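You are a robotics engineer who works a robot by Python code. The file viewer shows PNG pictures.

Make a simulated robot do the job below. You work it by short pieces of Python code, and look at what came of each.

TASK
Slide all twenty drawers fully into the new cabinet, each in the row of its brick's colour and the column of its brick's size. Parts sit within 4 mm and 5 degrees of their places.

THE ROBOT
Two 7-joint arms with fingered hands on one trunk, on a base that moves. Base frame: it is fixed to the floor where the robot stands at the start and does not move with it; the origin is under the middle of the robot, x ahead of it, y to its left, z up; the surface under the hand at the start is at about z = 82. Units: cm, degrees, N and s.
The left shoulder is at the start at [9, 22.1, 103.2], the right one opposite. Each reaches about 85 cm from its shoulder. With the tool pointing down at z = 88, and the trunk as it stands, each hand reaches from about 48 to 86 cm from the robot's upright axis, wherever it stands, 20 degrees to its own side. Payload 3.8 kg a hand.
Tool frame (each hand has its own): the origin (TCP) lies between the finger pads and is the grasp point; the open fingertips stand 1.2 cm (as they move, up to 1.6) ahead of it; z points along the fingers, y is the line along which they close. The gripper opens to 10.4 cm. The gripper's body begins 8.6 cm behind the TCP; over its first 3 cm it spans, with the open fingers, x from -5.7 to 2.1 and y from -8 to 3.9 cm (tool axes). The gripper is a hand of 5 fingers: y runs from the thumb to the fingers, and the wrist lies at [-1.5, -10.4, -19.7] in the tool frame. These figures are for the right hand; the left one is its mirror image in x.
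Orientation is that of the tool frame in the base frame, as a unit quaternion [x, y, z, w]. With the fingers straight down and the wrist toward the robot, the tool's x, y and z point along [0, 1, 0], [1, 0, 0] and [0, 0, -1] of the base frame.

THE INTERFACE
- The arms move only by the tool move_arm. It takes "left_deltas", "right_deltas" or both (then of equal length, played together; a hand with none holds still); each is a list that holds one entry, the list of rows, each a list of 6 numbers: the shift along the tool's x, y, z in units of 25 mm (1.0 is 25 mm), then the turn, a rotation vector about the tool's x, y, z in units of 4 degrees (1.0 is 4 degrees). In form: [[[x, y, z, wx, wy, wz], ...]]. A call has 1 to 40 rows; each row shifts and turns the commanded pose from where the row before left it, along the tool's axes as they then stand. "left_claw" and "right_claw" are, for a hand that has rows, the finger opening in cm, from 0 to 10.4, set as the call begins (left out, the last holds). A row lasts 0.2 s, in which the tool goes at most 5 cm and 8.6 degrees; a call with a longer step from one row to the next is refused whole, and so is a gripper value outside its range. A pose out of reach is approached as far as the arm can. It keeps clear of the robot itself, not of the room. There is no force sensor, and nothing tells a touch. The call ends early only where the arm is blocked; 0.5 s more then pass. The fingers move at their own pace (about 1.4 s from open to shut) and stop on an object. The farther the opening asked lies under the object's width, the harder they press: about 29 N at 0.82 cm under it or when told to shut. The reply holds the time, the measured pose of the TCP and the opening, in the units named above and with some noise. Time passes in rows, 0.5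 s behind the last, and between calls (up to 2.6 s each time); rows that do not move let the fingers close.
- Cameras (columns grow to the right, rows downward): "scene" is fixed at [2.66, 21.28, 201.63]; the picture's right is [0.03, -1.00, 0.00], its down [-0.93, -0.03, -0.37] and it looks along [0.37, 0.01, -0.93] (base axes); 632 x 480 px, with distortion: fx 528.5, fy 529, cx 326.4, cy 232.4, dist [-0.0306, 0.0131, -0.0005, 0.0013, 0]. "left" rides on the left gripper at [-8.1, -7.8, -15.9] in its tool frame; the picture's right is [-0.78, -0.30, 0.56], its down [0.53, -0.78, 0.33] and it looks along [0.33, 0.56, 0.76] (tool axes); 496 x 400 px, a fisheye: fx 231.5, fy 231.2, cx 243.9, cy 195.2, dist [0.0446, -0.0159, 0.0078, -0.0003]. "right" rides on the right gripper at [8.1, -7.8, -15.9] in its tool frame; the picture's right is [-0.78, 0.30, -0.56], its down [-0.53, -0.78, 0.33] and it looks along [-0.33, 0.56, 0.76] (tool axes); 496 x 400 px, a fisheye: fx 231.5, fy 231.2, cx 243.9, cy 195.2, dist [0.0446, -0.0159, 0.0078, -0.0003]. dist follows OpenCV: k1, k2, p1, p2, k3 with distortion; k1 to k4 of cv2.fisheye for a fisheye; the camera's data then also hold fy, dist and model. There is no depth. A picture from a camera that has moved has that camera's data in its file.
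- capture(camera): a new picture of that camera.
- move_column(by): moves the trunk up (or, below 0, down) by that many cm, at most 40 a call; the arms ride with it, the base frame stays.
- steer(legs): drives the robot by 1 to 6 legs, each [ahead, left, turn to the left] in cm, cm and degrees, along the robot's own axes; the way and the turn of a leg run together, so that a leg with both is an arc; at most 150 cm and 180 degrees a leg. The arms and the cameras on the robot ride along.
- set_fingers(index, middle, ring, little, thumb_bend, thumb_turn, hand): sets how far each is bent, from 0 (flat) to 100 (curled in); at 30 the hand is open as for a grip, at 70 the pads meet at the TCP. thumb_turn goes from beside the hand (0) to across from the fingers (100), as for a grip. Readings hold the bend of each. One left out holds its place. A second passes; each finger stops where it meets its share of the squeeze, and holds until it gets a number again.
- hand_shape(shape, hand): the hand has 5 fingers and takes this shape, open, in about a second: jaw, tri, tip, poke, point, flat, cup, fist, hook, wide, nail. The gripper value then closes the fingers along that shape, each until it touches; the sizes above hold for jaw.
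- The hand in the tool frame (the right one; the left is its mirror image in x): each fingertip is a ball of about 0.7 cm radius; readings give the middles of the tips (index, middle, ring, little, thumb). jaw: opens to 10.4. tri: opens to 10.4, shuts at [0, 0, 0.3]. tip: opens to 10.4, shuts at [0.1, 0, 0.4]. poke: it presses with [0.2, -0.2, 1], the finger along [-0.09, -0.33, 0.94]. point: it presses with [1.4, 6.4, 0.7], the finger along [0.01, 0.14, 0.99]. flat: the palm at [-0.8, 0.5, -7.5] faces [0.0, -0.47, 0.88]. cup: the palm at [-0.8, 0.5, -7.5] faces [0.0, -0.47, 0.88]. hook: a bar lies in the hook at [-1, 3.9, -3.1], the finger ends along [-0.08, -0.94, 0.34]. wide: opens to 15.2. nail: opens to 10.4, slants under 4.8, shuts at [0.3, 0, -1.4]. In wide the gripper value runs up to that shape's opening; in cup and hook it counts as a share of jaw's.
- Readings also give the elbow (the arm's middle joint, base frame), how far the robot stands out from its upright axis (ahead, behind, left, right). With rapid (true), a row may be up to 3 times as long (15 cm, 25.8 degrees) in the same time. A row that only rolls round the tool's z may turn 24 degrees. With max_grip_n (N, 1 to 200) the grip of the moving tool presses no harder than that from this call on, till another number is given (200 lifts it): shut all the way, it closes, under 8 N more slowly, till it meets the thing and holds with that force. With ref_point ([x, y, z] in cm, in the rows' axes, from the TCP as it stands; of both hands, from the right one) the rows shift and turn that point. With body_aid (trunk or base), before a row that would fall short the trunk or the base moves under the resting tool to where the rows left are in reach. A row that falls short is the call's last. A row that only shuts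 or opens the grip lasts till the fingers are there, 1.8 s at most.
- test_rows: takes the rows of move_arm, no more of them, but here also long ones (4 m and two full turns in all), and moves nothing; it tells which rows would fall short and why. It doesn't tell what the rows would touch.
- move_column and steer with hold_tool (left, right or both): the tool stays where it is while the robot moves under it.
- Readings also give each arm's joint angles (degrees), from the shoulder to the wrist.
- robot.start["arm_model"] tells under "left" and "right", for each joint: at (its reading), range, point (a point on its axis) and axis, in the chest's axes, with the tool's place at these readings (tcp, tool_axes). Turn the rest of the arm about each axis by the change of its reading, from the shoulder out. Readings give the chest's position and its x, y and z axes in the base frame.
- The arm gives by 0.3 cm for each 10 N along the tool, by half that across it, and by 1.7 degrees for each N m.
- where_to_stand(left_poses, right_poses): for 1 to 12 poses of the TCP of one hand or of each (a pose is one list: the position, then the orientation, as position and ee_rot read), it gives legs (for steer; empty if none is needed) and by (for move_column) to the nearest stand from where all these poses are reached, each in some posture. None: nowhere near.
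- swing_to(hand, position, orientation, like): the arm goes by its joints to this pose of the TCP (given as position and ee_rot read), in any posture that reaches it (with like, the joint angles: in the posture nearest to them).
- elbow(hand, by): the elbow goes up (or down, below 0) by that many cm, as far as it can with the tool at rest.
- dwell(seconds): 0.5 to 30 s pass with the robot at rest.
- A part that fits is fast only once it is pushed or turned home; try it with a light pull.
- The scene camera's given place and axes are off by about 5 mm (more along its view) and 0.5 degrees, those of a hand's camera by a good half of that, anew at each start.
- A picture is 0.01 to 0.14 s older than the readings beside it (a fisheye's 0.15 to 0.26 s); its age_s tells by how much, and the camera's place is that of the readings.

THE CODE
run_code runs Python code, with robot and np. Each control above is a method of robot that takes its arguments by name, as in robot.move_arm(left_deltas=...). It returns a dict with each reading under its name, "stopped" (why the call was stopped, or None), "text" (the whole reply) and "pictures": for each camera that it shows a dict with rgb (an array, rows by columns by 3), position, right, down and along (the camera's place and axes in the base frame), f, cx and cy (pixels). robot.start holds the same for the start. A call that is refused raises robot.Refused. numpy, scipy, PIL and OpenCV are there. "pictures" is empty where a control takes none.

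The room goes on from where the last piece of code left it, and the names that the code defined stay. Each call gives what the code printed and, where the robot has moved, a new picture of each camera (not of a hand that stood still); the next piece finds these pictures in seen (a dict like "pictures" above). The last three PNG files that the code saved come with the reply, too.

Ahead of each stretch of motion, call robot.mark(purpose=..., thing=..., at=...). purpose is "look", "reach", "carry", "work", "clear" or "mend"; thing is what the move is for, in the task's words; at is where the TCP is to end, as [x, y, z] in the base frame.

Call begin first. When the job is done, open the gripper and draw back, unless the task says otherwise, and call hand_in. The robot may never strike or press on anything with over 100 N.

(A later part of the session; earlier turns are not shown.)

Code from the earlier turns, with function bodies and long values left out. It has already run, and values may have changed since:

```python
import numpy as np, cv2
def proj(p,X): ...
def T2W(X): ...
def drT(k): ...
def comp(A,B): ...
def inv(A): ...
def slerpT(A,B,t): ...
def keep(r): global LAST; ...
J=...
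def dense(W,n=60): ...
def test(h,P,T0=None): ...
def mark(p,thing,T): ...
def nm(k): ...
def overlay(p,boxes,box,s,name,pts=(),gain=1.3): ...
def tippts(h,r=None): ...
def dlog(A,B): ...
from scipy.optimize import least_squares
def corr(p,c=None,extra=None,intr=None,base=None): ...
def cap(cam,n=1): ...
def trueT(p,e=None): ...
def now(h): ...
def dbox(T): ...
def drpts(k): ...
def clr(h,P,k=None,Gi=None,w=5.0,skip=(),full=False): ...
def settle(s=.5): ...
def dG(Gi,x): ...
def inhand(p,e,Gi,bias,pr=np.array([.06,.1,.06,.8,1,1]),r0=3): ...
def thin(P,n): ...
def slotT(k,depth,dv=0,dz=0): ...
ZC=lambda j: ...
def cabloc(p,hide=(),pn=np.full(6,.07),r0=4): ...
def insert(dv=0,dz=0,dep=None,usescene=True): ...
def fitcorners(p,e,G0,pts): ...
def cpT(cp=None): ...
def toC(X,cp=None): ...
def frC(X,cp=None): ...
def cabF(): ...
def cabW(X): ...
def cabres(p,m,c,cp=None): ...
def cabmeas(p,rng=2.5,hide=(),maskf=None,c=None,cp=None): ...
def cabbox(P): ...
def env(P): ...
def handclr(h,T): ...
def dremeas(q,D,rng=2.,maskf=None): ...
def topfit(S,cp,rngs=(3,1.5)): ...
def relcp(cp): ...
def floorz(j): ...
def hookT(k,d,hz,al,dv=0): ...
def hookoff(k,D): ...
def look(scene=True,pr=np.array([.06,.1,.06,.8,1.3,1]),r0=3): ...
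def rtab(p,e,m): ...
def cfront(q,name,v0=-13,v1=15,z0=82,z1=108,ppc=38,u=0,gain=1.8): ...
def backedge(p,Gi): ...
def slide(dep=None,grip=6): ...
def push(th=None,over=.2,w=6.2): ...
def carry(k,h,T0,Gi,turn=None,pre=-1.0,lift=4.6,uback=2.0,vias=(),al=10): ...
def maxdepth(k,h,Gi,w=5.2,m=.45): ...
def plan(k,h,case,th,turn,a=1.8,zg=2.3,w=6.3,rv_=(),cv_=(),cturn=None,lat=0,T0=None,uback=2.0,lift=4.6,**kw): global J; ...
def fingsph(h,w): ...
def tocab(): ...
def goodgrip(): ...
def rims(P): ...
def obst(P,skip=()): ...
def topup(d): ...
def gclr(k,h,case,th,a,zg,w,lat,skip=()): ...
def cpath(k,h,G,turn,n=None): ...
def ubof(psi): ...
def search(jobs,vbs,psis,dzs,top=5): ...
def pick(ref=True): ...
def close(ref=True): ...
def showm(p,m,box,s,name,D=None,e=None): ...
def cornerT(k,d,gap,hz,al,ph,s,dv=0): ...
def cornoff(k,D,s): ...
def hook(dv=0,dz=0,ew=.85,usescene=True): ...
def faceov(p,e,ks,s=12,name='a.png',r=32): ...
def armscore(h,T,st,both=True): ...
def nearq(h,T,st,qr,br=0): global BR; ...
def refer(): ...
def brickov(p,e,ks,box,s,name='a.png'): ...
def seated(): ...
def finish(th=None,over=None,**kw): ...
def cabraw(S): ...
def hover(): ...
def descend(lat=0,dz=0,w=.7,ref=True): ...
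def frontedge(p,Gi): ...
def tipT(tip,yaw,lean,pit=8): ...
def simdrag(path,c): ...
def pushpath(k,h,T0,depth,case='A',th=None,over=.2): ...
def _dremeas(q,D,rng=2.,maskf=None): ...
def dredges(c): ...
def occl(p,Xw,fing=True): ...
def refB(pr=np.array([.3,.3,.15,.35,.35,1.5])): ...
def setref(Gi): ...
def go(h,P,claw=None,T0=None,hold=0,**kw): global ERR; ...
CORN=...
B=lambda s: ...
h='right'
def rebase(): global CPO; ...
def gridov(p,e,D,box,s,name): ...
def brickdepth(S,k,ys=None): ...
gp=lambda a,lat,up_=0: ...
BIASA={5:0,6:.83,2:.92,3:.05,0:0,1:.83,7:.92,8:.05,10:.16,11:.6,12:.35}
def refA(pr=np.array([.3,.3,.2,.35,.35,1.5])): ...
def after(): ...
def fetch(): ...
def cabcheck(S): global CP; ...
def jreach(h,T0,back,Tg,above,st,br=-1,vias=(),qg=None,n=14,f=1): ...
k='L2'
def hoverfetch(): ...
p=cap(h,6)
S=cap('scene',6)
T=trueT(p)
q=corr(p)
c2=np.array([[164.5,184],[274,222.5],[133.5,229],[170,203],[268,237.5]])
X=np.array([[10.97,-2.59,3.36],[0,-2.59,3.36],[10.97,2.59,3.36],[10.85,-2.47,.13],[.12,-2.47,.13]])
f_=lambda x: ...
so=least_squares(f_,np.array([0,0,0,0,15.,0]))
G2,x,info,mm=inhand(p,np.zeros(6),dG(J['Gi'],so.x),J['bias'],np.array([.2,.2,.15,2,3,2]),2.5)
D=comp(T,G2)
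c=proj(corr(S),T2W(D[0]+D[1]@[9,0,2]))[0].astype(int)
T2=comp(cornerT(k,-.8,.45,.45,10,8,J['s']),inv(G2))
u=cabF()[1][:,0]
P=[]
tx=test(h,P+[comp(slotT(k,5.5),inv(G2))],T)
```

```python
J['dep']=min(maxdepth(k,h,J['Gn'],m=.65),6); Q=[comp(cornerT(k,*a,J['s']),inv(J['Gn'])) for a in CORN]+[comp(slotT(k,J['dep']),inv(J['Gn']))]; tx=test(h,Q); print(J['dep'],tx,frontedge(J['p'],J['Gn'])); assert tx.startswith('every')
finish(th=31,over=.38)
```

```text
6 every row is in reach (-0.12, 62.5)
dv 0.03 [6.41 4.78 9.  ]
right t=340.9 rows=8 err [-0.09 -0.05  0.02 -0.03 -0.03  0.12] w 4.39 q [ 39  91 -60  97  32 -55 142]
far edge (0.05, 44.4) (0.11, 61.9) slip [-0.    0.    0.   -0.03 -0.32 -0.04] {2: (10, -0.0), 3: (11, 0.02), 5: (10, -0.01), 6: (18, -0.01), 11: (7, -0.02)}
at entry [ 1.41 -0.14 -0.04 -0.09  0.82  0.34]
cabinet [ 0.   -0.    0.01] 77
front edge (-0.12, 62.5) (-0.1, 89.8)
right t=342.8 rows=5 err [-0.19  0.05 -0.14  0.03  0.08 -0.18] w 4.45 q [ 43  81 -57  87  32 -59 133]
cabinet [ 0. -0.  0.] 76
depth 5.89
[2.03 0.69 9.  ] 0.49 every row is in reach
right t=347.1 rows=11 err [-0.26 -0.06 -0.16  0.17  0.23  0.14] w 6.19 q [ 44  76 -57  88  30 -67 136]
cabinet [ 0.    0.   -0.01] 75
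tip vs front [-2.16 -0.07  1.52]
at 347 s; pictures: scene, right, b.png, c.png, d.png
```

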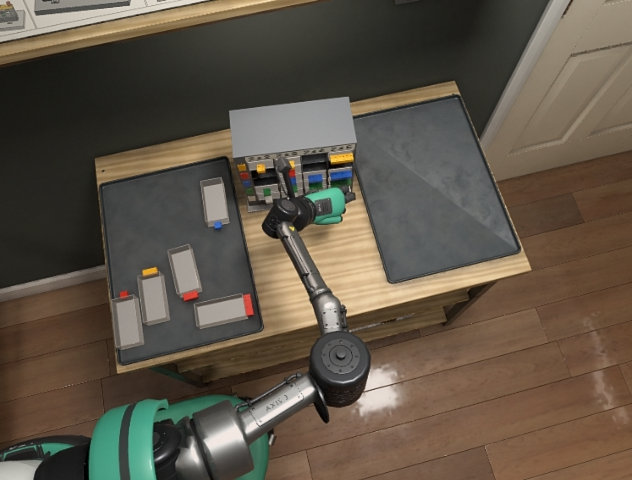

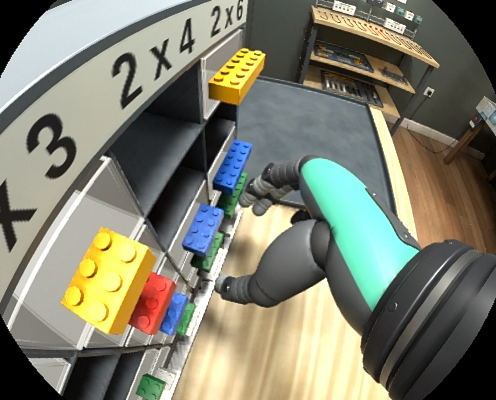

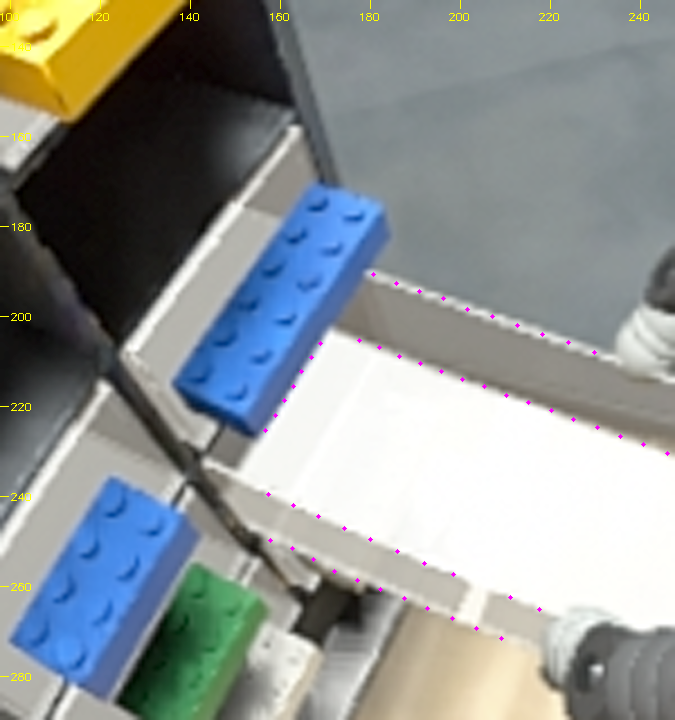

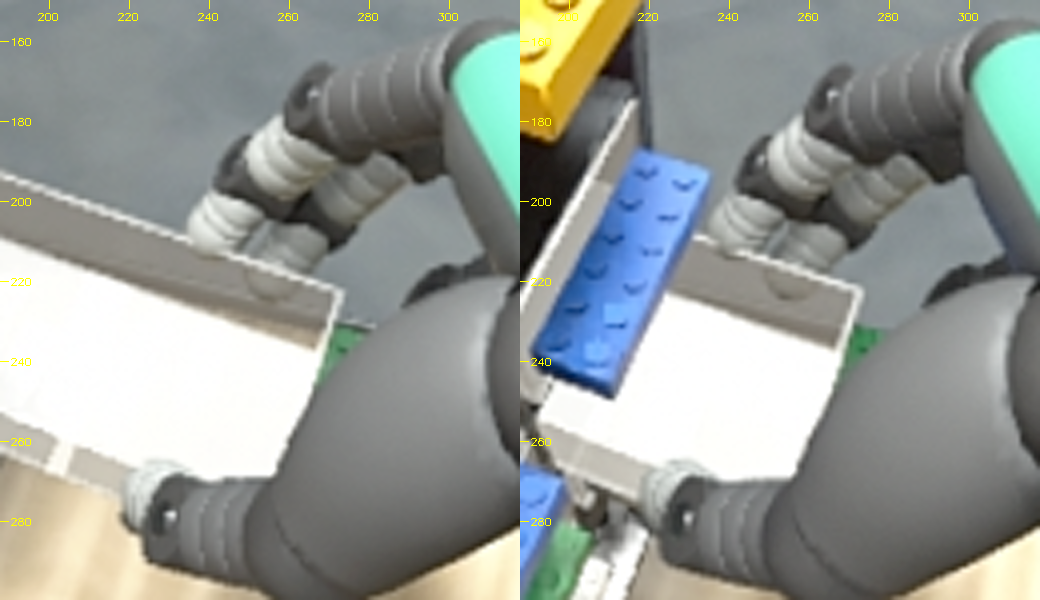

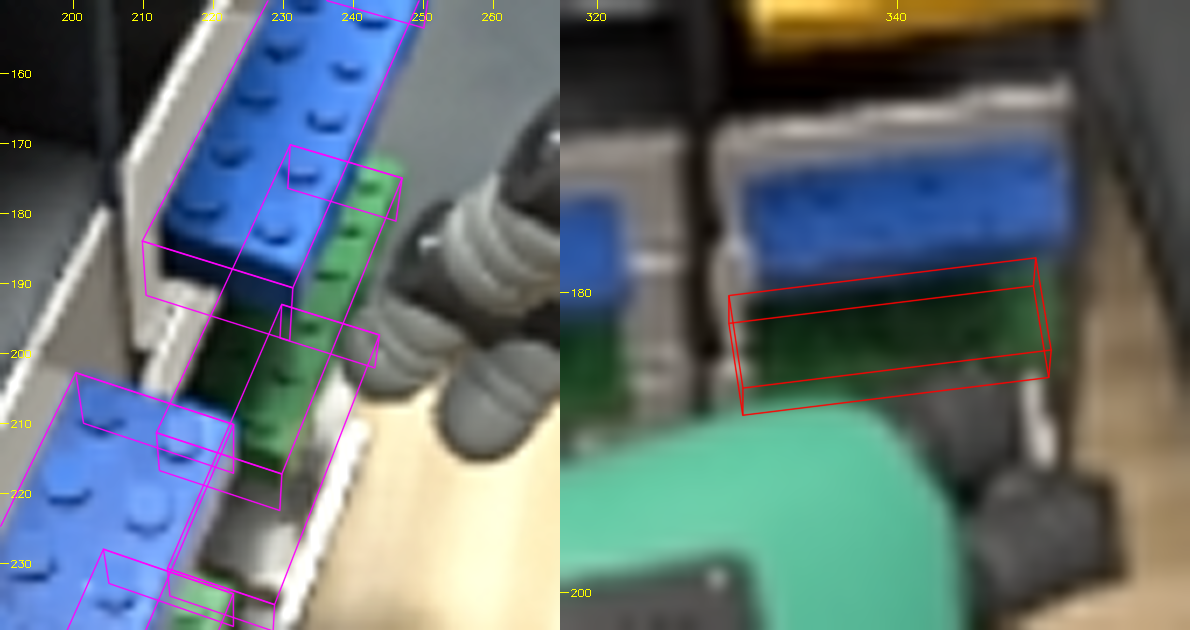

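```python
T0=now(h); T0=(T0[0]+[.2,0,0],T0[1]); k='L1'
plan('L1','right','A',24,90,a=1.9,zg=2.3,w=7,back=(-4,0,.3),rv_=[(-15,8,92)],cv_=[(-19,8,93)],cturn=89,T0=T0); print(gclr(k,h,'A',24,1.9,2.3,7,0))
I=comp(slotT(k,J['dep']),J['G']); PP=pushpath(k,h,I,J['dep'],'A',None,.4); print(clr(h,dense(PP,2),k,w=6.2),test(h,thin(J['P'],14)+thin(J['C'],14)+[I]+thin(PP,8),T0)[:250])
```

```text
L1 red 2x6 drawer rows 18 16 depth 6.0 | reach clr [2.2 1.  9. ] own 0.83 carry clr [6.13 4.6  0.88] end [2.2 1.  9. ] push [1.73 0.86 9.  ]
every row is in reach
idx 1.89 mid 1.20 thumb 1.00 hand 2.20 own 0.83 tipz [2.3  1.61 2.04]
[1.38 0.98 9.  ] every row is in reach
at 347 s; pictures: scene
```

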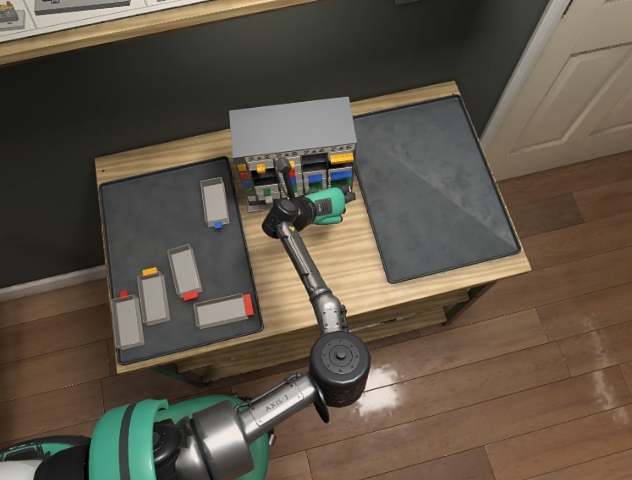

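```python
fetch()
```

```text
right t=351.8 rows=18 err [ 0.02 -0.11  0.17 -0.13 -0.31 -0.22] w 6.9 q [ 32 103 -77 125  -4  -4 114]
tips [ 2.72 -4.3   2.4   1.11 -4.17  1.82  1.94  4.27  2.13]
width 4.75 [[0.8, 2.99, 0.33], [-0.88, 3.05, 0.44]] [0.03, -3.31, 0.3]
e [-0.02 -0.16  0.01 -0.03 -0.   -0.16] ['L3', 'L4', 'L10'] moved [-0.02  0.15  0.    0.    0.   -0.2 ] vs plan [ 0.11  0.11 -0.28  0.39 -0.24  0.09] {2: 1.01, 3: 0.09, 5: 0.09, 6: 0.84, 10: 0.21, 11: 0.64} tips y [-3.09 -3.16  3.2 ]
6-dof [-0.02  0.02  0.01 -0.07 -0.09 -0.15] {2: (12, 0.01), 3: (13, 0.06), 5: (12, 0.01), 6: (18, 0.0), 10: (11, 0.05), 11: (8, 0.07)} far end shift [-0.01 -0.01  0.03]
{2: 0.95, 3: 0.11, 5: 0.04, 6: 0.83, 10: 0.2, 11: 0.65, 13: 1.31}
[6.47 4.83 0.88] every row is in reach
right t=356.9 rows=16 err [ 0.23  0.05 -0.47  0.12  0.3   0.38] w 4.63 q [ 45 103 -64 105  38 -49 137]
cabinet [ 0.   -0.    0.01] 76
e [-0.04  0.05 -0.1  -0.16 -0.06 -0.02] n 86 rms 0.18 slip [ 0.03 -0.07  0.03 -0.42  0.69 -0.05] {2: (8, 0.0), 3: (14, 0.04), 5: (13, -0.01), 6: (16, 0.01), 10: (11, -0.05), 11: (8, -0.04)}
corner: vision [-0.37  0.53 -0.07 -0.31  9.13  8.29] kinem [-0.55  0.51 -0.14 -0.3   9.02  8.34] scene [-0.02, 0.02, 24.0]
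at 357 s; pictures: scene, right, a.png
```

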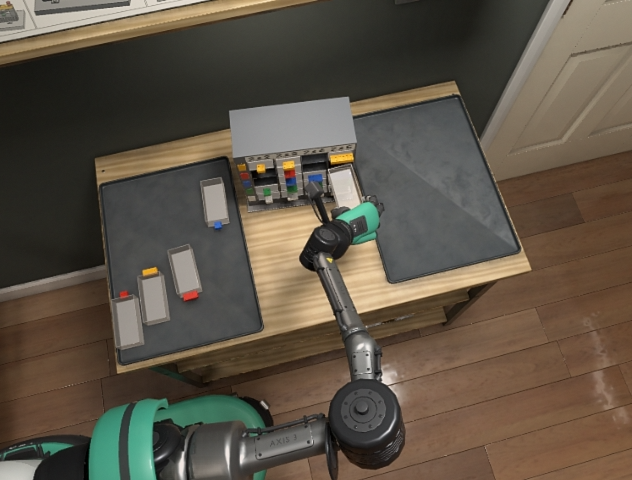

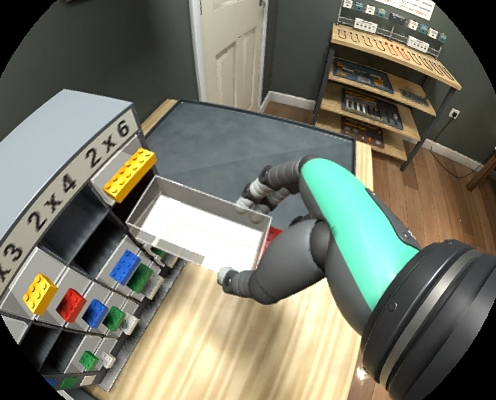

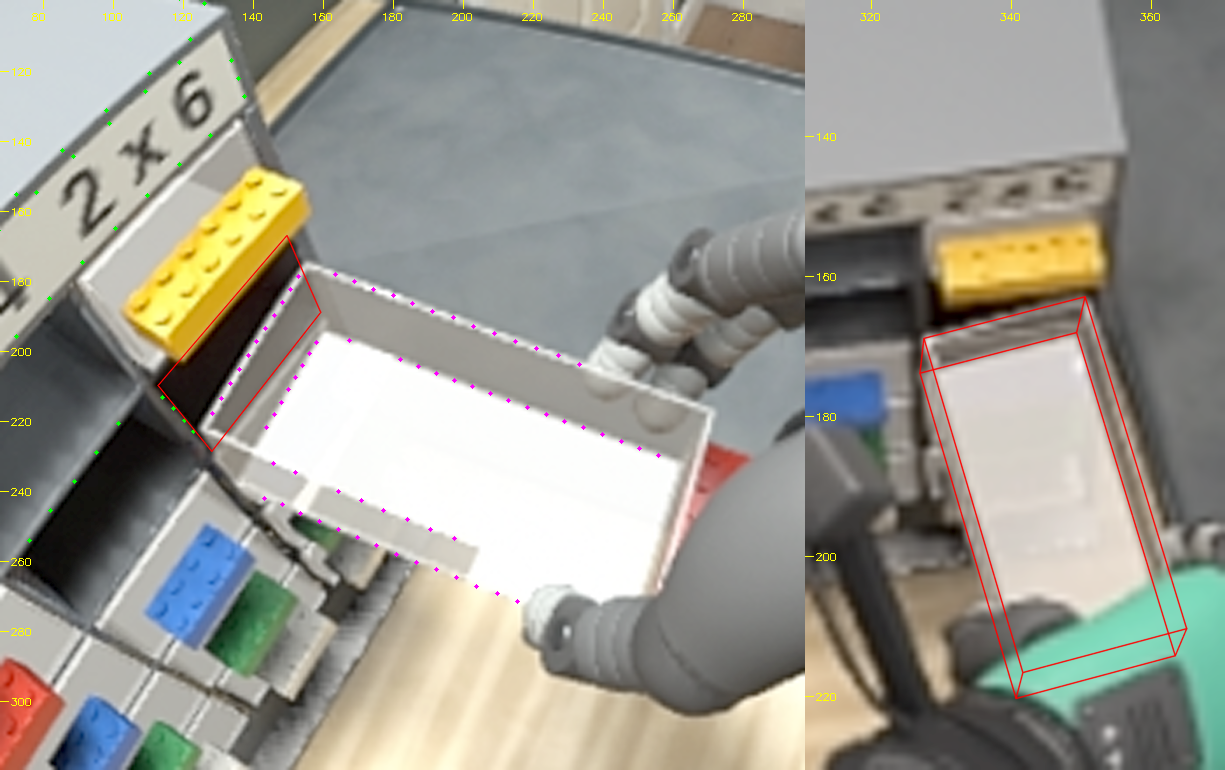

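```python
J['dep']=min(maxdepth(k,h,J['Gn'],m=.65),6); Q=[comp(cornerT(k,*a,J['s']),inv(J['Gn'])) for a in CORN]+[comp(slotT(k,J['dep']),inv(J['Gn']))]; tx=test(h,Q); print(J['dep'],tx); assert tx.startswith('every')
finish(over=.38,dv=-.06)
```

```text
6 every row is in reach
dv -0.05 [6.77 5.48 9.  ]
right t=359.5 rows=8 err [-0.06  0.09  0.12 -0.21  0.21 -0.02] w 4.61 q [ 48  91 -55  98  44 -72 125]
far edge (0.07, 61.5) (-0.73, 84.7) slip [ 0.    0.01  0.    0.39 -0.88 -0.81] {2: (12, -0.01), 3: (11, 0.03), 5: (12, 0.04), 6: (16, -0.01)}
at entry [ 1.51 -0.15 -0.03  0.15  1.19 -0.57]
cabinet [-0.01 -0.    0.01] 74
front edge (-0.12, 52.2) (-0.04, 56.5)
right t=360.8 rows=5 err [-0.23  0.04 -0.21  0.34  0.38 -0.09] w 4.59 q [ 52  79 -52  86  41 -75 117]
cabinet [-0.01 -0.    0.02] 73
depth 5.91
[1.54 1.1  9.  ] 0.52 every row is in reach
right t=364.9 rows=11 err [-0.22 -0.    0.01  0.01 -0.03 -0.23] w 6.26 q [ 51  76 -51  90  38 -80 121]
cabinet [ 0.   -0.    0.01] 75
tip vs front [-1.98  0.    1.58]
at 365 s; pictures: scene, right, b.png, c.png, d.png
```

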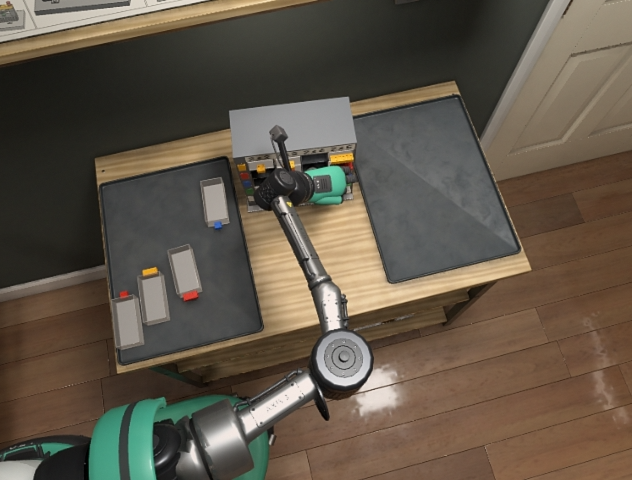

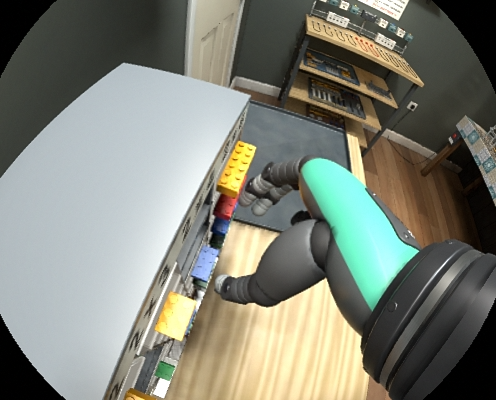

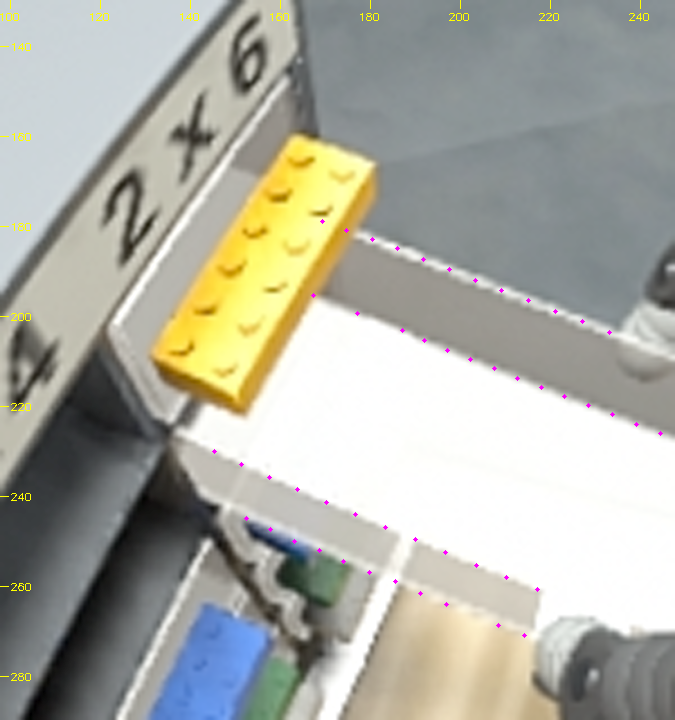

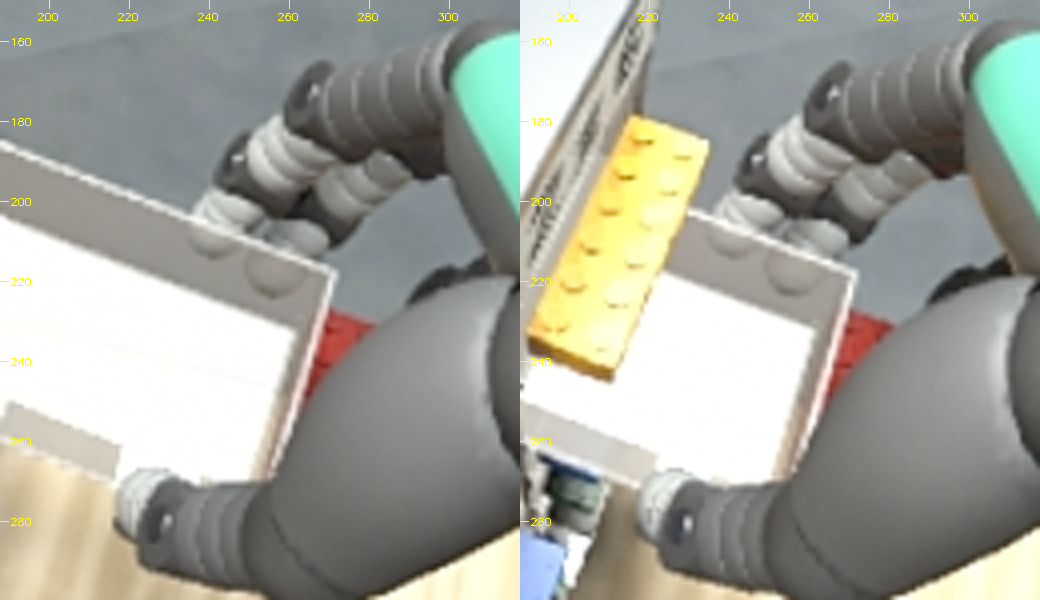

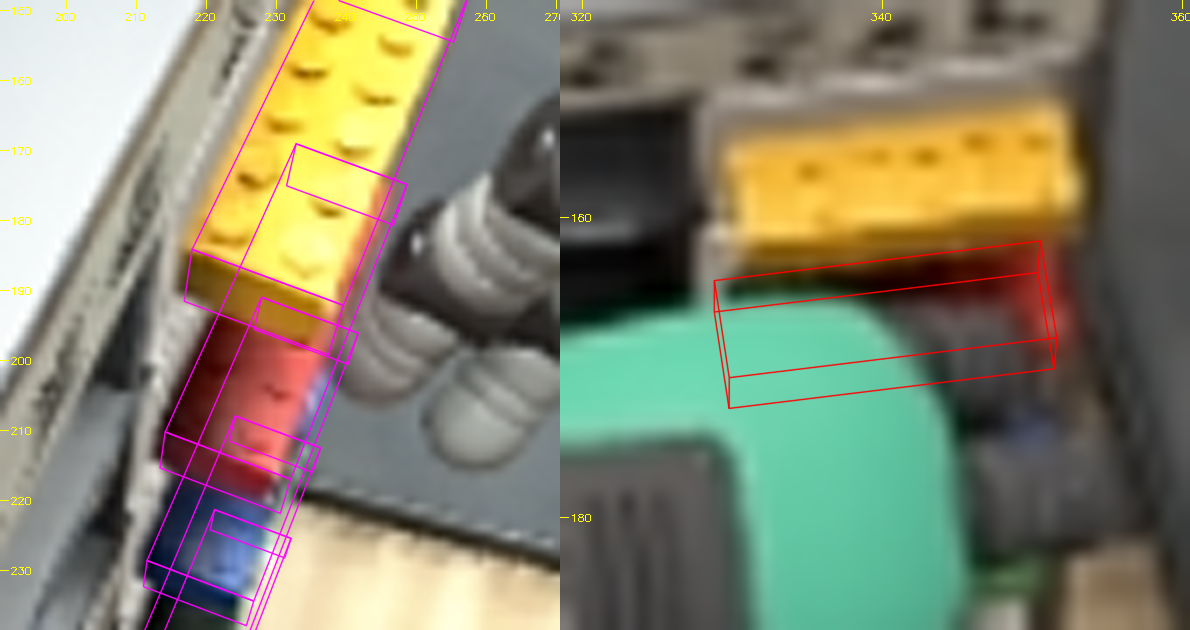

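```python
T0=now(h); T0=(T0[0]+[.15,0,0],T0[1]); k='L3'
for th in (24,18):
    plan('L3','right','A',th,5,a=1.9,zg=2.3,w=6.6,lat=-.2,back=(-4,0,.3),rv_=[(-10,12,96)],cv_=[(-13,12,94)],cturn=3,T0=T0); print(gclr(k,h,'A',th,1.9,2.3,6.6,-.2))
    I=comp(slotT(k,J['dep']),J['G']); PP=pushpath(k,h,I,J['dep'],'A',24,.4); print(clr(h,dense(PP,2),k,w=6.2),test(h,thin(J['P'],14)+thin(J['C'],14)+[I]+thin(PP,8),T0)[:250])
```

```text
L3 red 2x4 drawer rows 15 13 depth 5.5 | reach clr [3.24 0.37 9.  ] own 0.61 carry clr [7.12 2.7  0.91] end [3.24 0.37 9.  ] push [2.74 1.11 9.  ]
every row is in reach
idx 1.89 mid 1.20 thumb 0.37 hand 3.24 own 0.61 tipz [2.3  1.61 2.04]
[2.58 0.87 9.  ] every row is in reach
L3 red 2x4 drawer rows 15 13 depth 5.5 | reach clr [3.48 0.37 9.  ] own 0.61 carry clr [7.38 2.7  0.91] end [3.48 0.37 9.  ] push [2.4  1.14 9.  ]
every row is in reach
idx 1.80 mid 1.27 thumb 0.37 hand 3.48 own 0.61 tipz [2.2  1.68 2.03]
[2.48 0.87 9.  ] every row is in reach
at 365 s; pictures: scene
```

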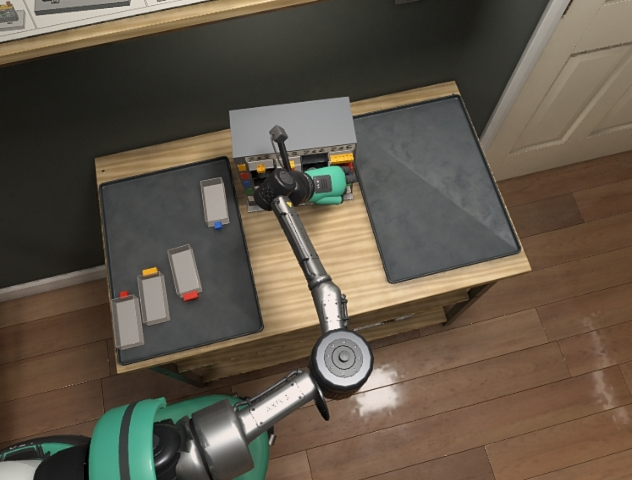

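```python
def hoverfetch(lat=0):
    hover(); G6,x,info,m=inhand(J['pre'],np.zeros(6),comp(inv(J['Th']),J['Dh']),BIASA,np.array([.3,.3,.3,.35,.35,1.5]),3); print('hover 6-dof',x,info)
    assert len(info)>=4 and np.abs(dlog(drT(J['k']),J['Dh'])[:2]).max()<.6
    descend(lat=lat,dz=float(np.clip(x[2]*.6,-.15,.1))); after()
plan('L3','right','A',21,5,a=1.9,zg=2.45,w=6.5,lat=-.25,back=(-4,0,.3),rv_=[(-10,12,96)],cv_=[(-13,12,94)],cturn=3,T0=T0,stop=2.4,above=4.4); print(gclr(k,h,'A',21,1.9,2.45,6.5,-.25))
hoverfetch(-.25)
```

```text
L3 red 2x4 drawer rows 14 13 depth 5.5 | reach clr [5.51 1.21 9.  ] own 0.99 carry clr [7.41 2.81 0.91] end [5.88 1.21 9.  ] push [2.59 1.1  9.  ]
every row is in reach
idx 1.99 mid 1.38 thumb 0.47 hand 3.53 own 0.51 tipz [2.4  1.79 2.19]
right t=368.2 rows=14 err [-0.31 -0.13  0.05  0.03 -0.17  0.14] w 6.51 q [  50   52  -77  124   23 -113  159]
own drawer vs map [-0.16 -0.    0.   -0.   -0.    0.26] {2: 0.56, 3: -0.05, 5: -0.11, 6: 0.57, 10: 0.26, 11: 0.59, 12: -0.47, 13: 0.45} others e [ 0.08  0.08  0.25  0.06 -0.16  0.05]
tips [ 2.72 -4.27  4.9   1.1  -4.45  4.19  1.89  3.63  4.65]
hover 6-dof [ 0.04 -0.06 -0.14  0.27  0.01 -0.06] {2: (10, -0.01), 3: (14, 0.08), 5: (18, 0.04), 6: (18, -0.08), 10: (11, 0.02), 11: (9, 0.01), 12: (5, -0.01)}
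right t=369.7 rows=3 err [ 0.19  0.11 -0.14 -0.14  0.07  0.53] w 6.51 q [  50   50  -80  120   21 -110  160]
tips [ 3.13 -4.04  2.22  1.51 -4.25  1.53  2.21  3.85  1.96]
width 4.65 [[0.92, 3.0, 0.43], [-0.89, 3.02, 0.47]] [0.05, -3.25, 0.26]
e [-0.09  0.05 -0.04 -0.   -0.08 -0.11] ['L10'] moved [ 0.03 -0.12  0.   -0.    0.    0.97] vs plan [-0.13  0.02  0.09  0.16  0.02  0.26] {2: 0.81, 3: 0.17, 5: 0.19, 6: 0.63, 10: 0.2, 11: 0.58} tips y [-3.01 -3.02  3.25]
6-dof [-0.02  0.01  0.03  0.28 -0.08 -0.05] {2: (12, -0.01), 3: (13, 0.01), 5: (12, 0.08), 6: (16, -0.12), 10: (11, 0.02), 11: (8, 0.03)} far end shift [-0.02  0.02  0.04]
{2: 0.88, 3: 0.09, 5: 0.12, 6: 0.71, 10: 0.19, 11: 0.62, 13: 1.13}
[7.32 2.84 0.91] every row is in reach
right t=374.2 rows=13 err [-0.24 -0.11 -0.22 -0.12  0.23 -0.35] w 4.61 q [ 52 100 -67 113  37 -63 138]
cabinet [ 0.   -0.    0.01] 77
e [ 0.05  0.05 -0.18 -0.14 -0.03  0.03] n 126 rms 0.19 slip [-0.01  0.05 -0.03 -0.53  0.5  -0.15] {2: (6, -0.01), 3: (14, 0.05), 5: (12, -0.08), 6: (18, 0.03), 10: (11, 0.01), 11: (8, 0.04)}
corner: vision [-1.06  0.2   0.21 -0.69  9.4   7.34] kinem [-1.22  0.18  0.22 -0.77  9.27  7.47] scene [0.0, 0.2, 24.0]
at 375 s; pictures: scene, right, a.png
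```

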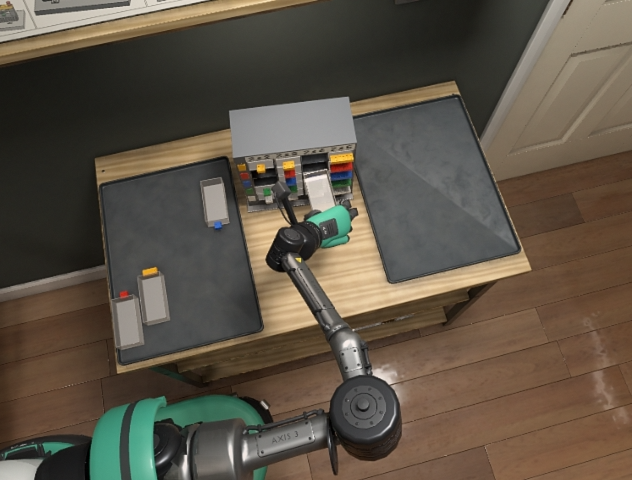

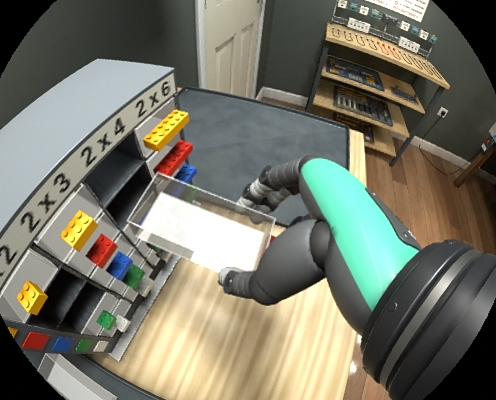

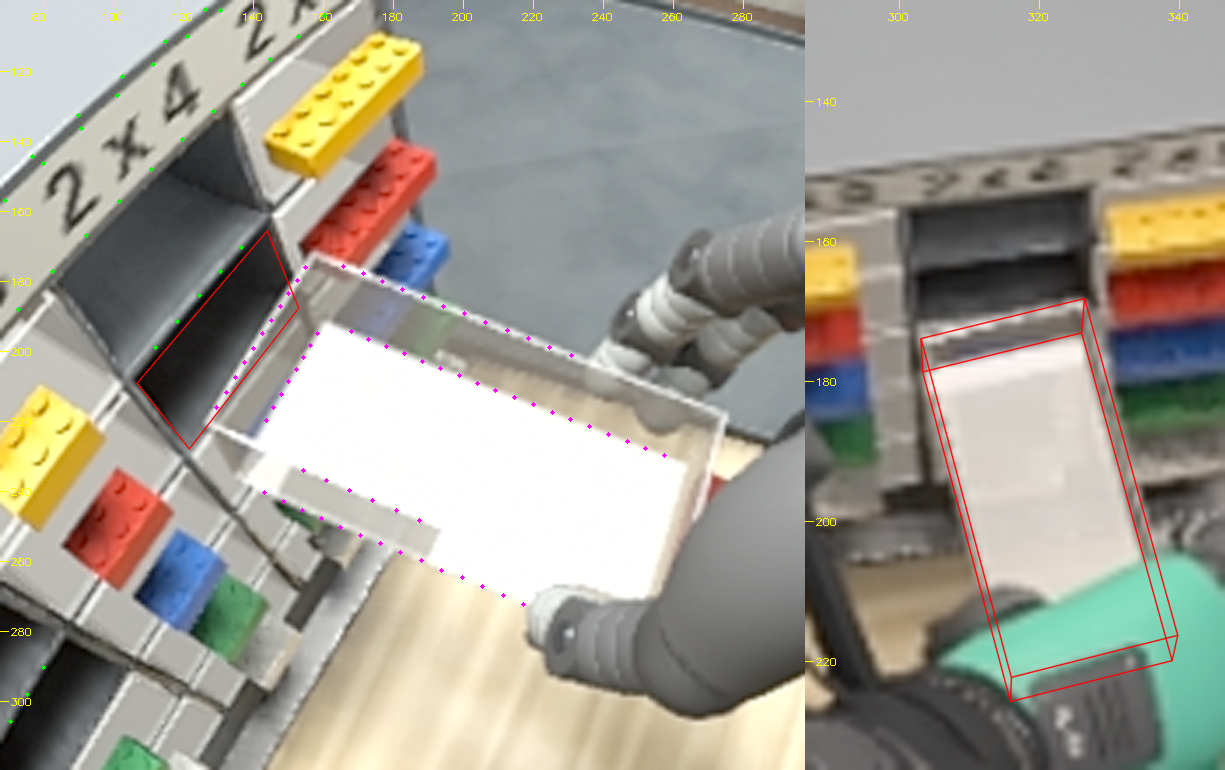

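```python
def fin(**kw):
    k,h=J['k'],J['h']; J['dep']=min(maxdepth(k,h,J['Gn'],m=.65),6); Q=[comp(cornerT(k,*a,J['s']),inv(J['Gn'])) for a in CORN]+[comp(slotT(k,J['dep']),inv(J['Gn']))]; tx=test(h,Q); print(J['dep'],tx); assert tx.startswith('every'); finish(**kw)
fin(th=24,over=.38)
```

```text
5.200000000000003 every row is in reach
dv -0.0 [6.09 4.47 9.  ]
right t=376.8 rows=8 err [-0.12  0.12  0.07  0.04 -0.13  0.15] w 4.6 q [ 56  86 -60 103  43 -82 127]
far edge (0.07, 69.2) (0.11, 66.7) slip [ 0.    0.02  0.   -0.31  0.04  0.01] {2: (12, 0.0), 3: (12, 0.07), 5: (11, 0.01), 6: (18, 0.01)}
at entry [ 1.4   0.07 -0.2  -0.21  0.59  0.34]
cabinet [-0.02 -0.01  0.09] 73
front edge (-0.1, 38.2) (-0.08, 50.6)
right t=378.3 rows=5 err [-0.33 -0.02 -0.17  0.04  0.16  0.13] w 4.71 q [ 61  78 -61  93  41 -84 122]
cabinet [-0.   -0.    0.02] 74
depth 5.02
[2.63 0.92 9.  ] 0.5 every row is in reach
right t=382.5 rows=11 err [-0.26  0.02  0.29  0.02  0.24 -0.21] w 6.16 q [ 60  74 -59  95  38 -88 126]
cabinet [-0.02 -0.01  0.12] 72
tip vs front [-2.21 -0.04  1.9 ]
at 383 s; pictures: scene, right, b.png, c.png, d.png
```

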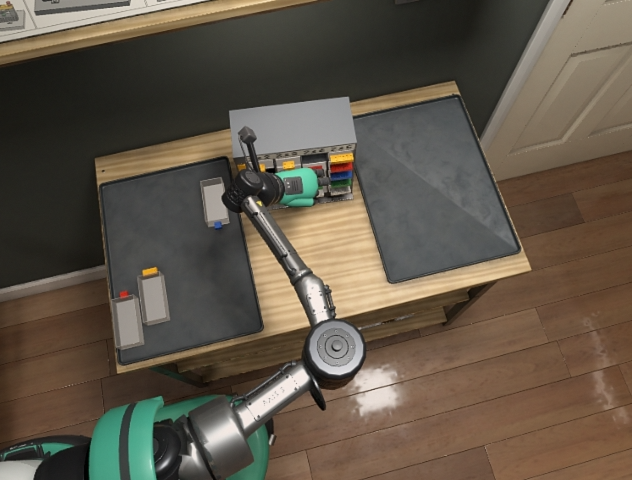

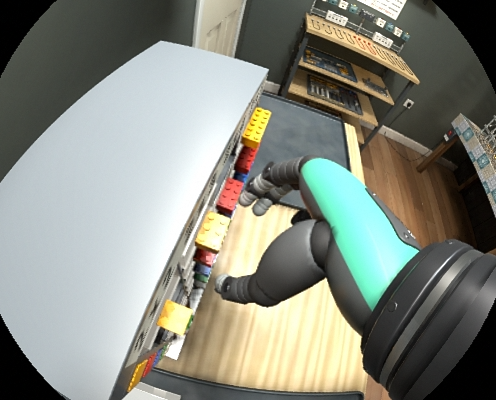

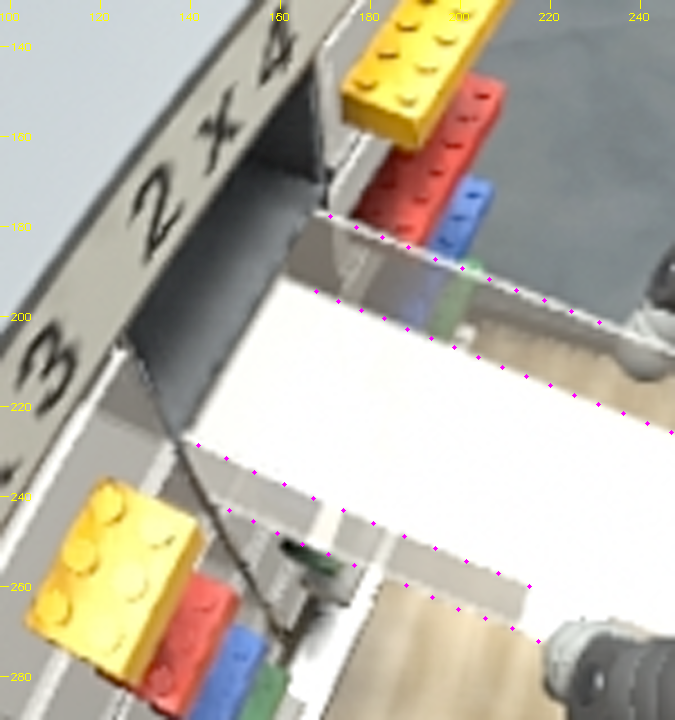

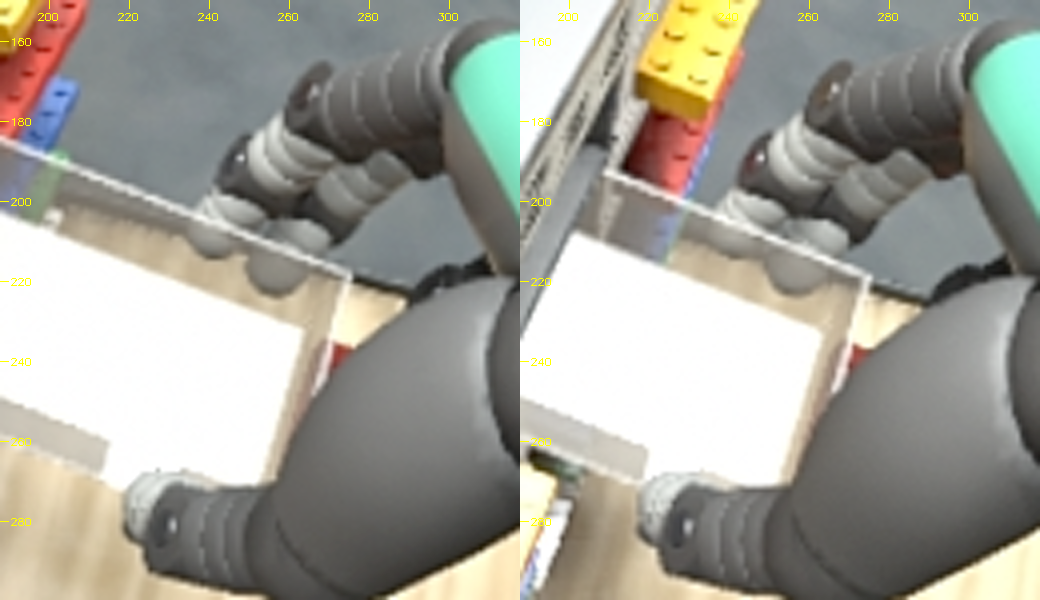

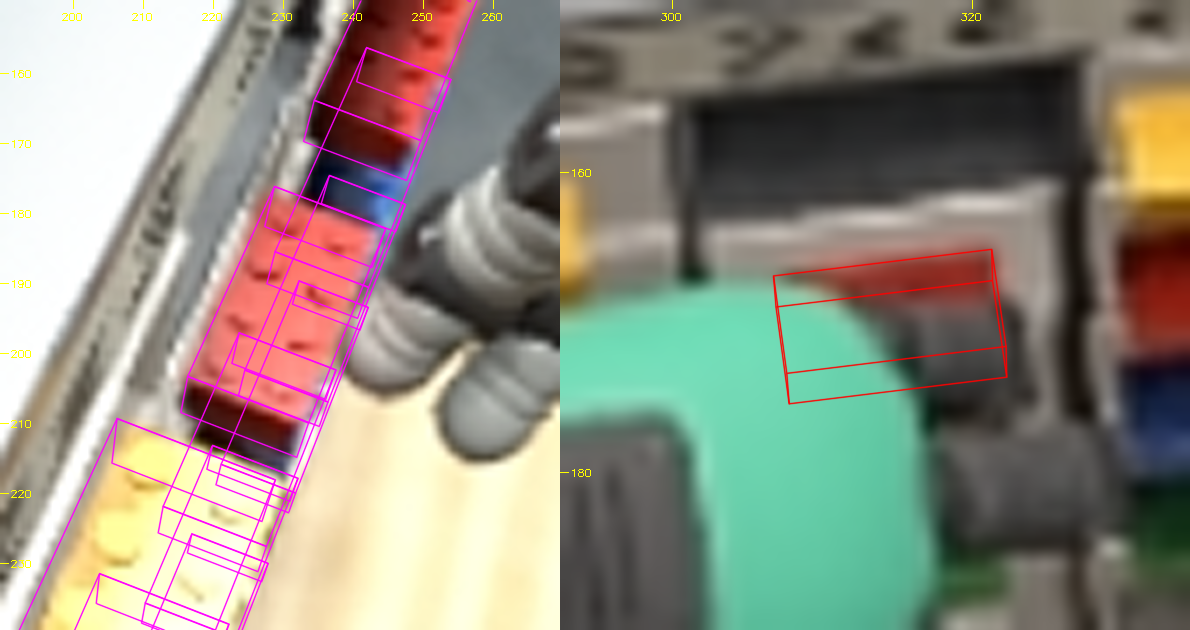

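```python
T0=now(h); T0=(T0[0]+[.2,0,0],T0[1]); k='L10'
for th in (25,30):
    plan('L10','right','A',th,5,a=1.9,zg=2.4,w=6.7,lat=.1,back=(-4,0,.3),rv_=[(-5,12,96),(-1,21,92)],cv_=[(-8,21,91)],cturn=-3,T0=T0,s=-1); print(gclr(k,h,'A',th,1.9,2.4,6.7,.1))
    I=comp(slotT(k,J['dep']),J['G']); PP=pushpath(k,h,I,J['dep'],'A',None,.4); print(clr(h,dense(PP,2),k,w=6.2),test(h,thin(J['P'],14)+thin(J['C'],14)+[I]+thin(PP,8),T0)[:250]); print(clr(h,J['C'],k,inv(J['G']),full=True)[:,2].round(1))
```

```text
L10 blue 2x2 drawer rows 12 10 depth 5.8 | reach clr [3.36 0.14 9.  ] own 0.58 carry clr [3.43 2.89 0.96] end [3.36 0.14 9.  ] push [2.29 1.62 9.  ]
every row is in reach
idx 0.63 mid 0.14 thumb 1.74 hand 3.36 own 0.58 tipz [2.41 1.7  2.15]
[2.43 1.02 9.  ] every row is in reach
[1.6 3.1 4.3 4.6 4.6 3.3 1.9 2.3 1.9 1. ]
L10 blue 2x2 drawer rows 12 10 depth 5.8 | reach clr [3.21 0.12 9.  ] own 0.58 carry clr [3.71 2.98 0.96] end [3.21 0.12 9.  ] push [2.72 1.62 9.  ]
every row is in reach
idx 0.70 mid 0.12 thumb 1.75 hand 3.21 own 0.58 tipz [2.5  1.65 2.16]
[2.9  1.03 9.  ] every row is in reach
[1.6 3.1 4.3 4.6 4.6 3.3 1.9 2.3 1.9 1. ]
at 383 s; pictures: scene
```

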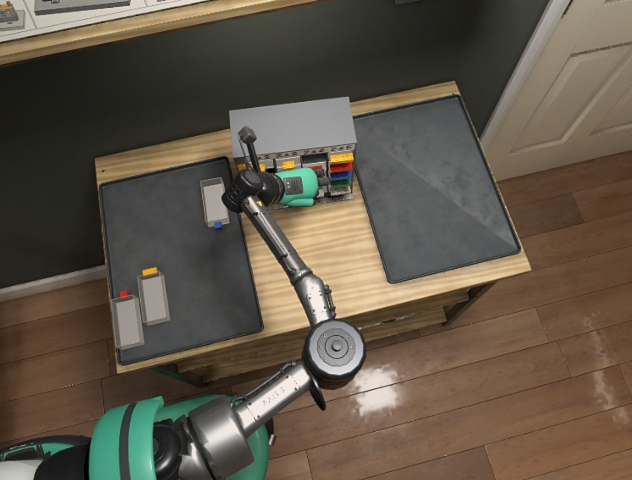

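```python
plan('L10','right','A',18,5,a=1.9,zg=2.72,w=6.6,lat=.1,back=(-4,0,.3),rv_=[(-5,12,96),(-1,21,92)],cv_=[(-9,21,91.5)],cturn=-3,T0=T0,s=-1,stop=2.1,above=4.2); print(gclr(k,h,'A',18,1.9,2.72,6.6,.1))
I=comp(slotT(k,J['dep']),J['G']); PP=pushpath(k,h,I,J['dep'],'A',24,.4); tx=test(h,thin(J['P'],14)+thin(J['C'],14)+[I]+thin(PP,8),T0); print(clr(h,dense(PP,2),k,w=6.2),tx); assert tx.startswith('every') and clr(h,dense(J['P'][1:],2),k,w=6.6).min()>1
hoverfetch(.1)
```

```text
L10 blue 2x2 drawer rows 11 10 depth 5.8 | reach clr [2.99 2.17 9.  ] own 0.76 carry clr [3.08 2.67 0.96] end [2.99 2.17 9.  ] push [1.54 1.62 9.  ]
every row is in reach
idx 0.84 mid 0.45 thumb 2.05 hand 2.99 own 0.53 tipz [2.62 2.1  2.45]
[2.33 1.05 9.  ] every row is in reach
right t=385.2 rows=11 err [ 0.11  0.23 -0.04  0.13 -0.06  0.62] w 6.69 q [ 60  43 -70  86  28 -98 138]
own drawer vs map [-0.17  0.18  0.   -0.   -0.    0.05] {2: 0.6, 3: -0.13, 5: -0.13, 6: 0.74, 10: 0.09, 11: 0.96, 13: 0.71} others e [0. 0. 0. 0. 0. 0.]
tips [ 3.07 -3.78  4.71  1.47 -3.9   4.09  2.16  4.25  4.51]
hover 6-dof [ 0.05 -0.07 -0.15  0.1  -0.15  0.14] {2: (12, -0.0), 3: (14, 0.05), 5: (18, 0.02), 6: (17, -0.02), 10: (11, 0.04), 11: (9, 0.1), 12: (1, -0.04)}
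right t=386.7 rows=3 err [-0.07 -0.24  0.11  0.06 -0.08 -0.1 ] w 6.69 q [ 58  43 -70  84  27 -96 139]
tips [ 2.74 -4.09  2.68  1.13 -4.2   2.06  1.92  3.95  2.48]
width 4.87 [[0.92, 2.96, 0.38], [-0.92, 3.03, 0.37]] [-0.03, -3.42, 0.28]
e [0. 0. 0. 0. 0. 0.] [] moved [-0.2   0.18  0.   -0.    0.    0.43] vs plan [-0.03  0.19  0.   -0.09  0.09  0.5 ] {2: 0.86, 3: -0.02, 5: 0.0, 6: 0.75, 10: 0.14, 11: 0.87, 13: 0.94} tips y [-3.13 -3.19  3.25]
6-dof [ 0.02 -0.   -0.05 -0.   -0.19 -0.17] {2: (11, -0.0), 3: (14, 0.02), 5: (12, -0.03), 6: (18, 0.01), 10: (11, 0.07), 11: (8, 0.12)} far end shift [ 0.03 -0.03 -0.02]
{2: 0.91, 3: 0.06, 5: -0.03, 6: 0.79, 10: 0.2, 11: 0.76, 13: 1.39}
[3.19 2.77 0.96] every row is in reach
right t=390.5 rows=10 err [-0.06  0.05  0.21 -0.    0.1  -0.21] w 4.67 q [ 49  85 -64 120  32 -82 145]
cabinet [ 0.    0.   -0.01] 75
e [-0.02  0.02 -0.12 -0.17 -0.05 -0.07] n 152 rms 0.28 slip [ 0.04 -0.1   0.03 -0.06  0.68 -0.63] {2: (8, 0.06), 3: (13, 0.16), 5: (12, 0.09), 6: (18, -0.0), 10: (11, -0.05), 11: (8, -0.14), 13: (2, -0.52)}
corner: vision [-0.65  0.3   0.63 -0.02  9.37  7.05] kinem [-0.83  0.25  0.54 -0.01  9.27  7.14] scene [-0.02, -0.04, 24.0]
at 391 s; pictures: scene, right, a.png
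```

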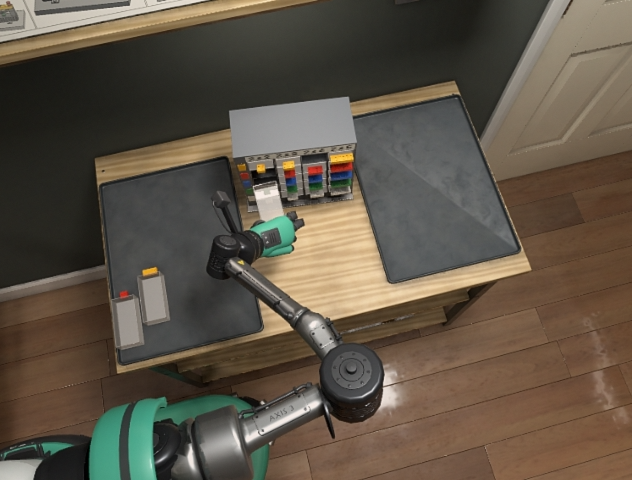

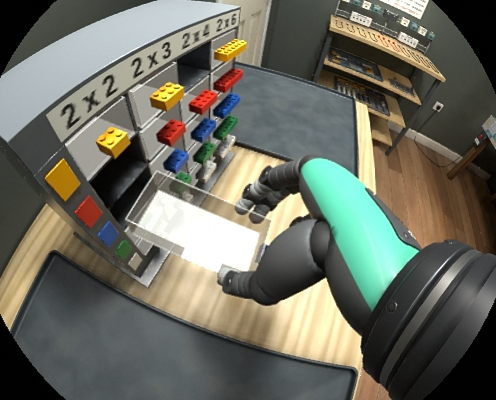

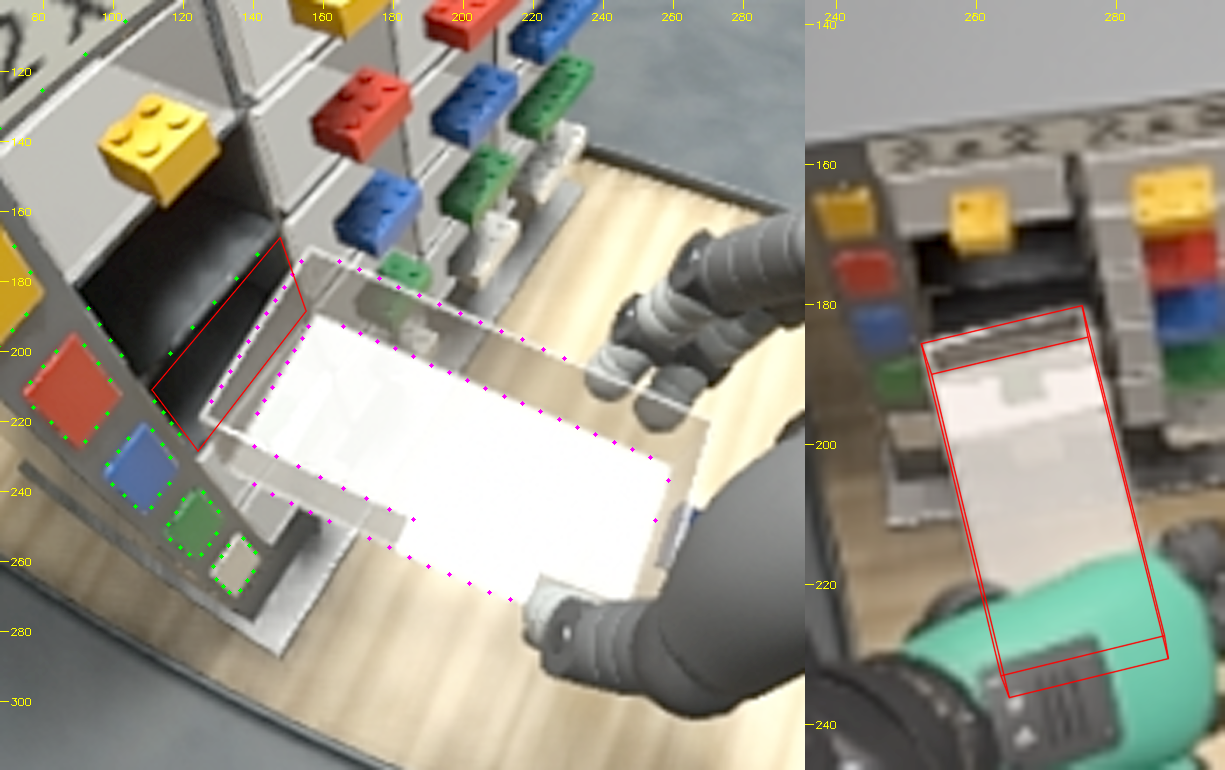

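```python
fin(th=25,over=.38)
```

```text
5.600000000000003 every row is in reach
dv 0.01 [6.12 4.78 9.  ]
right t=393.0 rows=8 err [-0.11 -0.04 -0.12 -0.1  -0.17  0.03] w 4.62 q [ 59  73 -65 108  38 -96 137]
far edge (0.05, 61.0) (0.13, 75.1) slip [-0.    0.01  0.01 -0.16 -0.77  0.36] {2: (8, 0.02), 3: (6, 0.06), 5: (11, 0.03), 6: (17, 0.0)}
at entry [ 1.49 -0.02 -0.   -0.26  1.43  0.62]
cabinet [ 0.   -0.    0.01] 77
front edge (-0.1, 37.0) (-0.06, 43.4)
right t=394.5 rows=5 err [-0.32 -0.01 -0.05  0.14  0.19  0.41] w 4.65 q [ 62  65 -64  97  37 -96 131]
cabinet [ 0.   -0.    0.01] 76
depth 5.45
[2.66 1.39 9.  ] 0.49 every row is in reach
right t=398.7 rows=11 err [-0.14  0.03 -0.18 -0.07  0.58 -0.17] w 6.23 q [ 59  61 -65  99  31 -97 139]
cabinet [ 0.01 -0.    0.01] 76
tip vs front [-2.25  0.07  1.39]
at 399 s; pictures: scene, right, b.png, c.png, d.png
```

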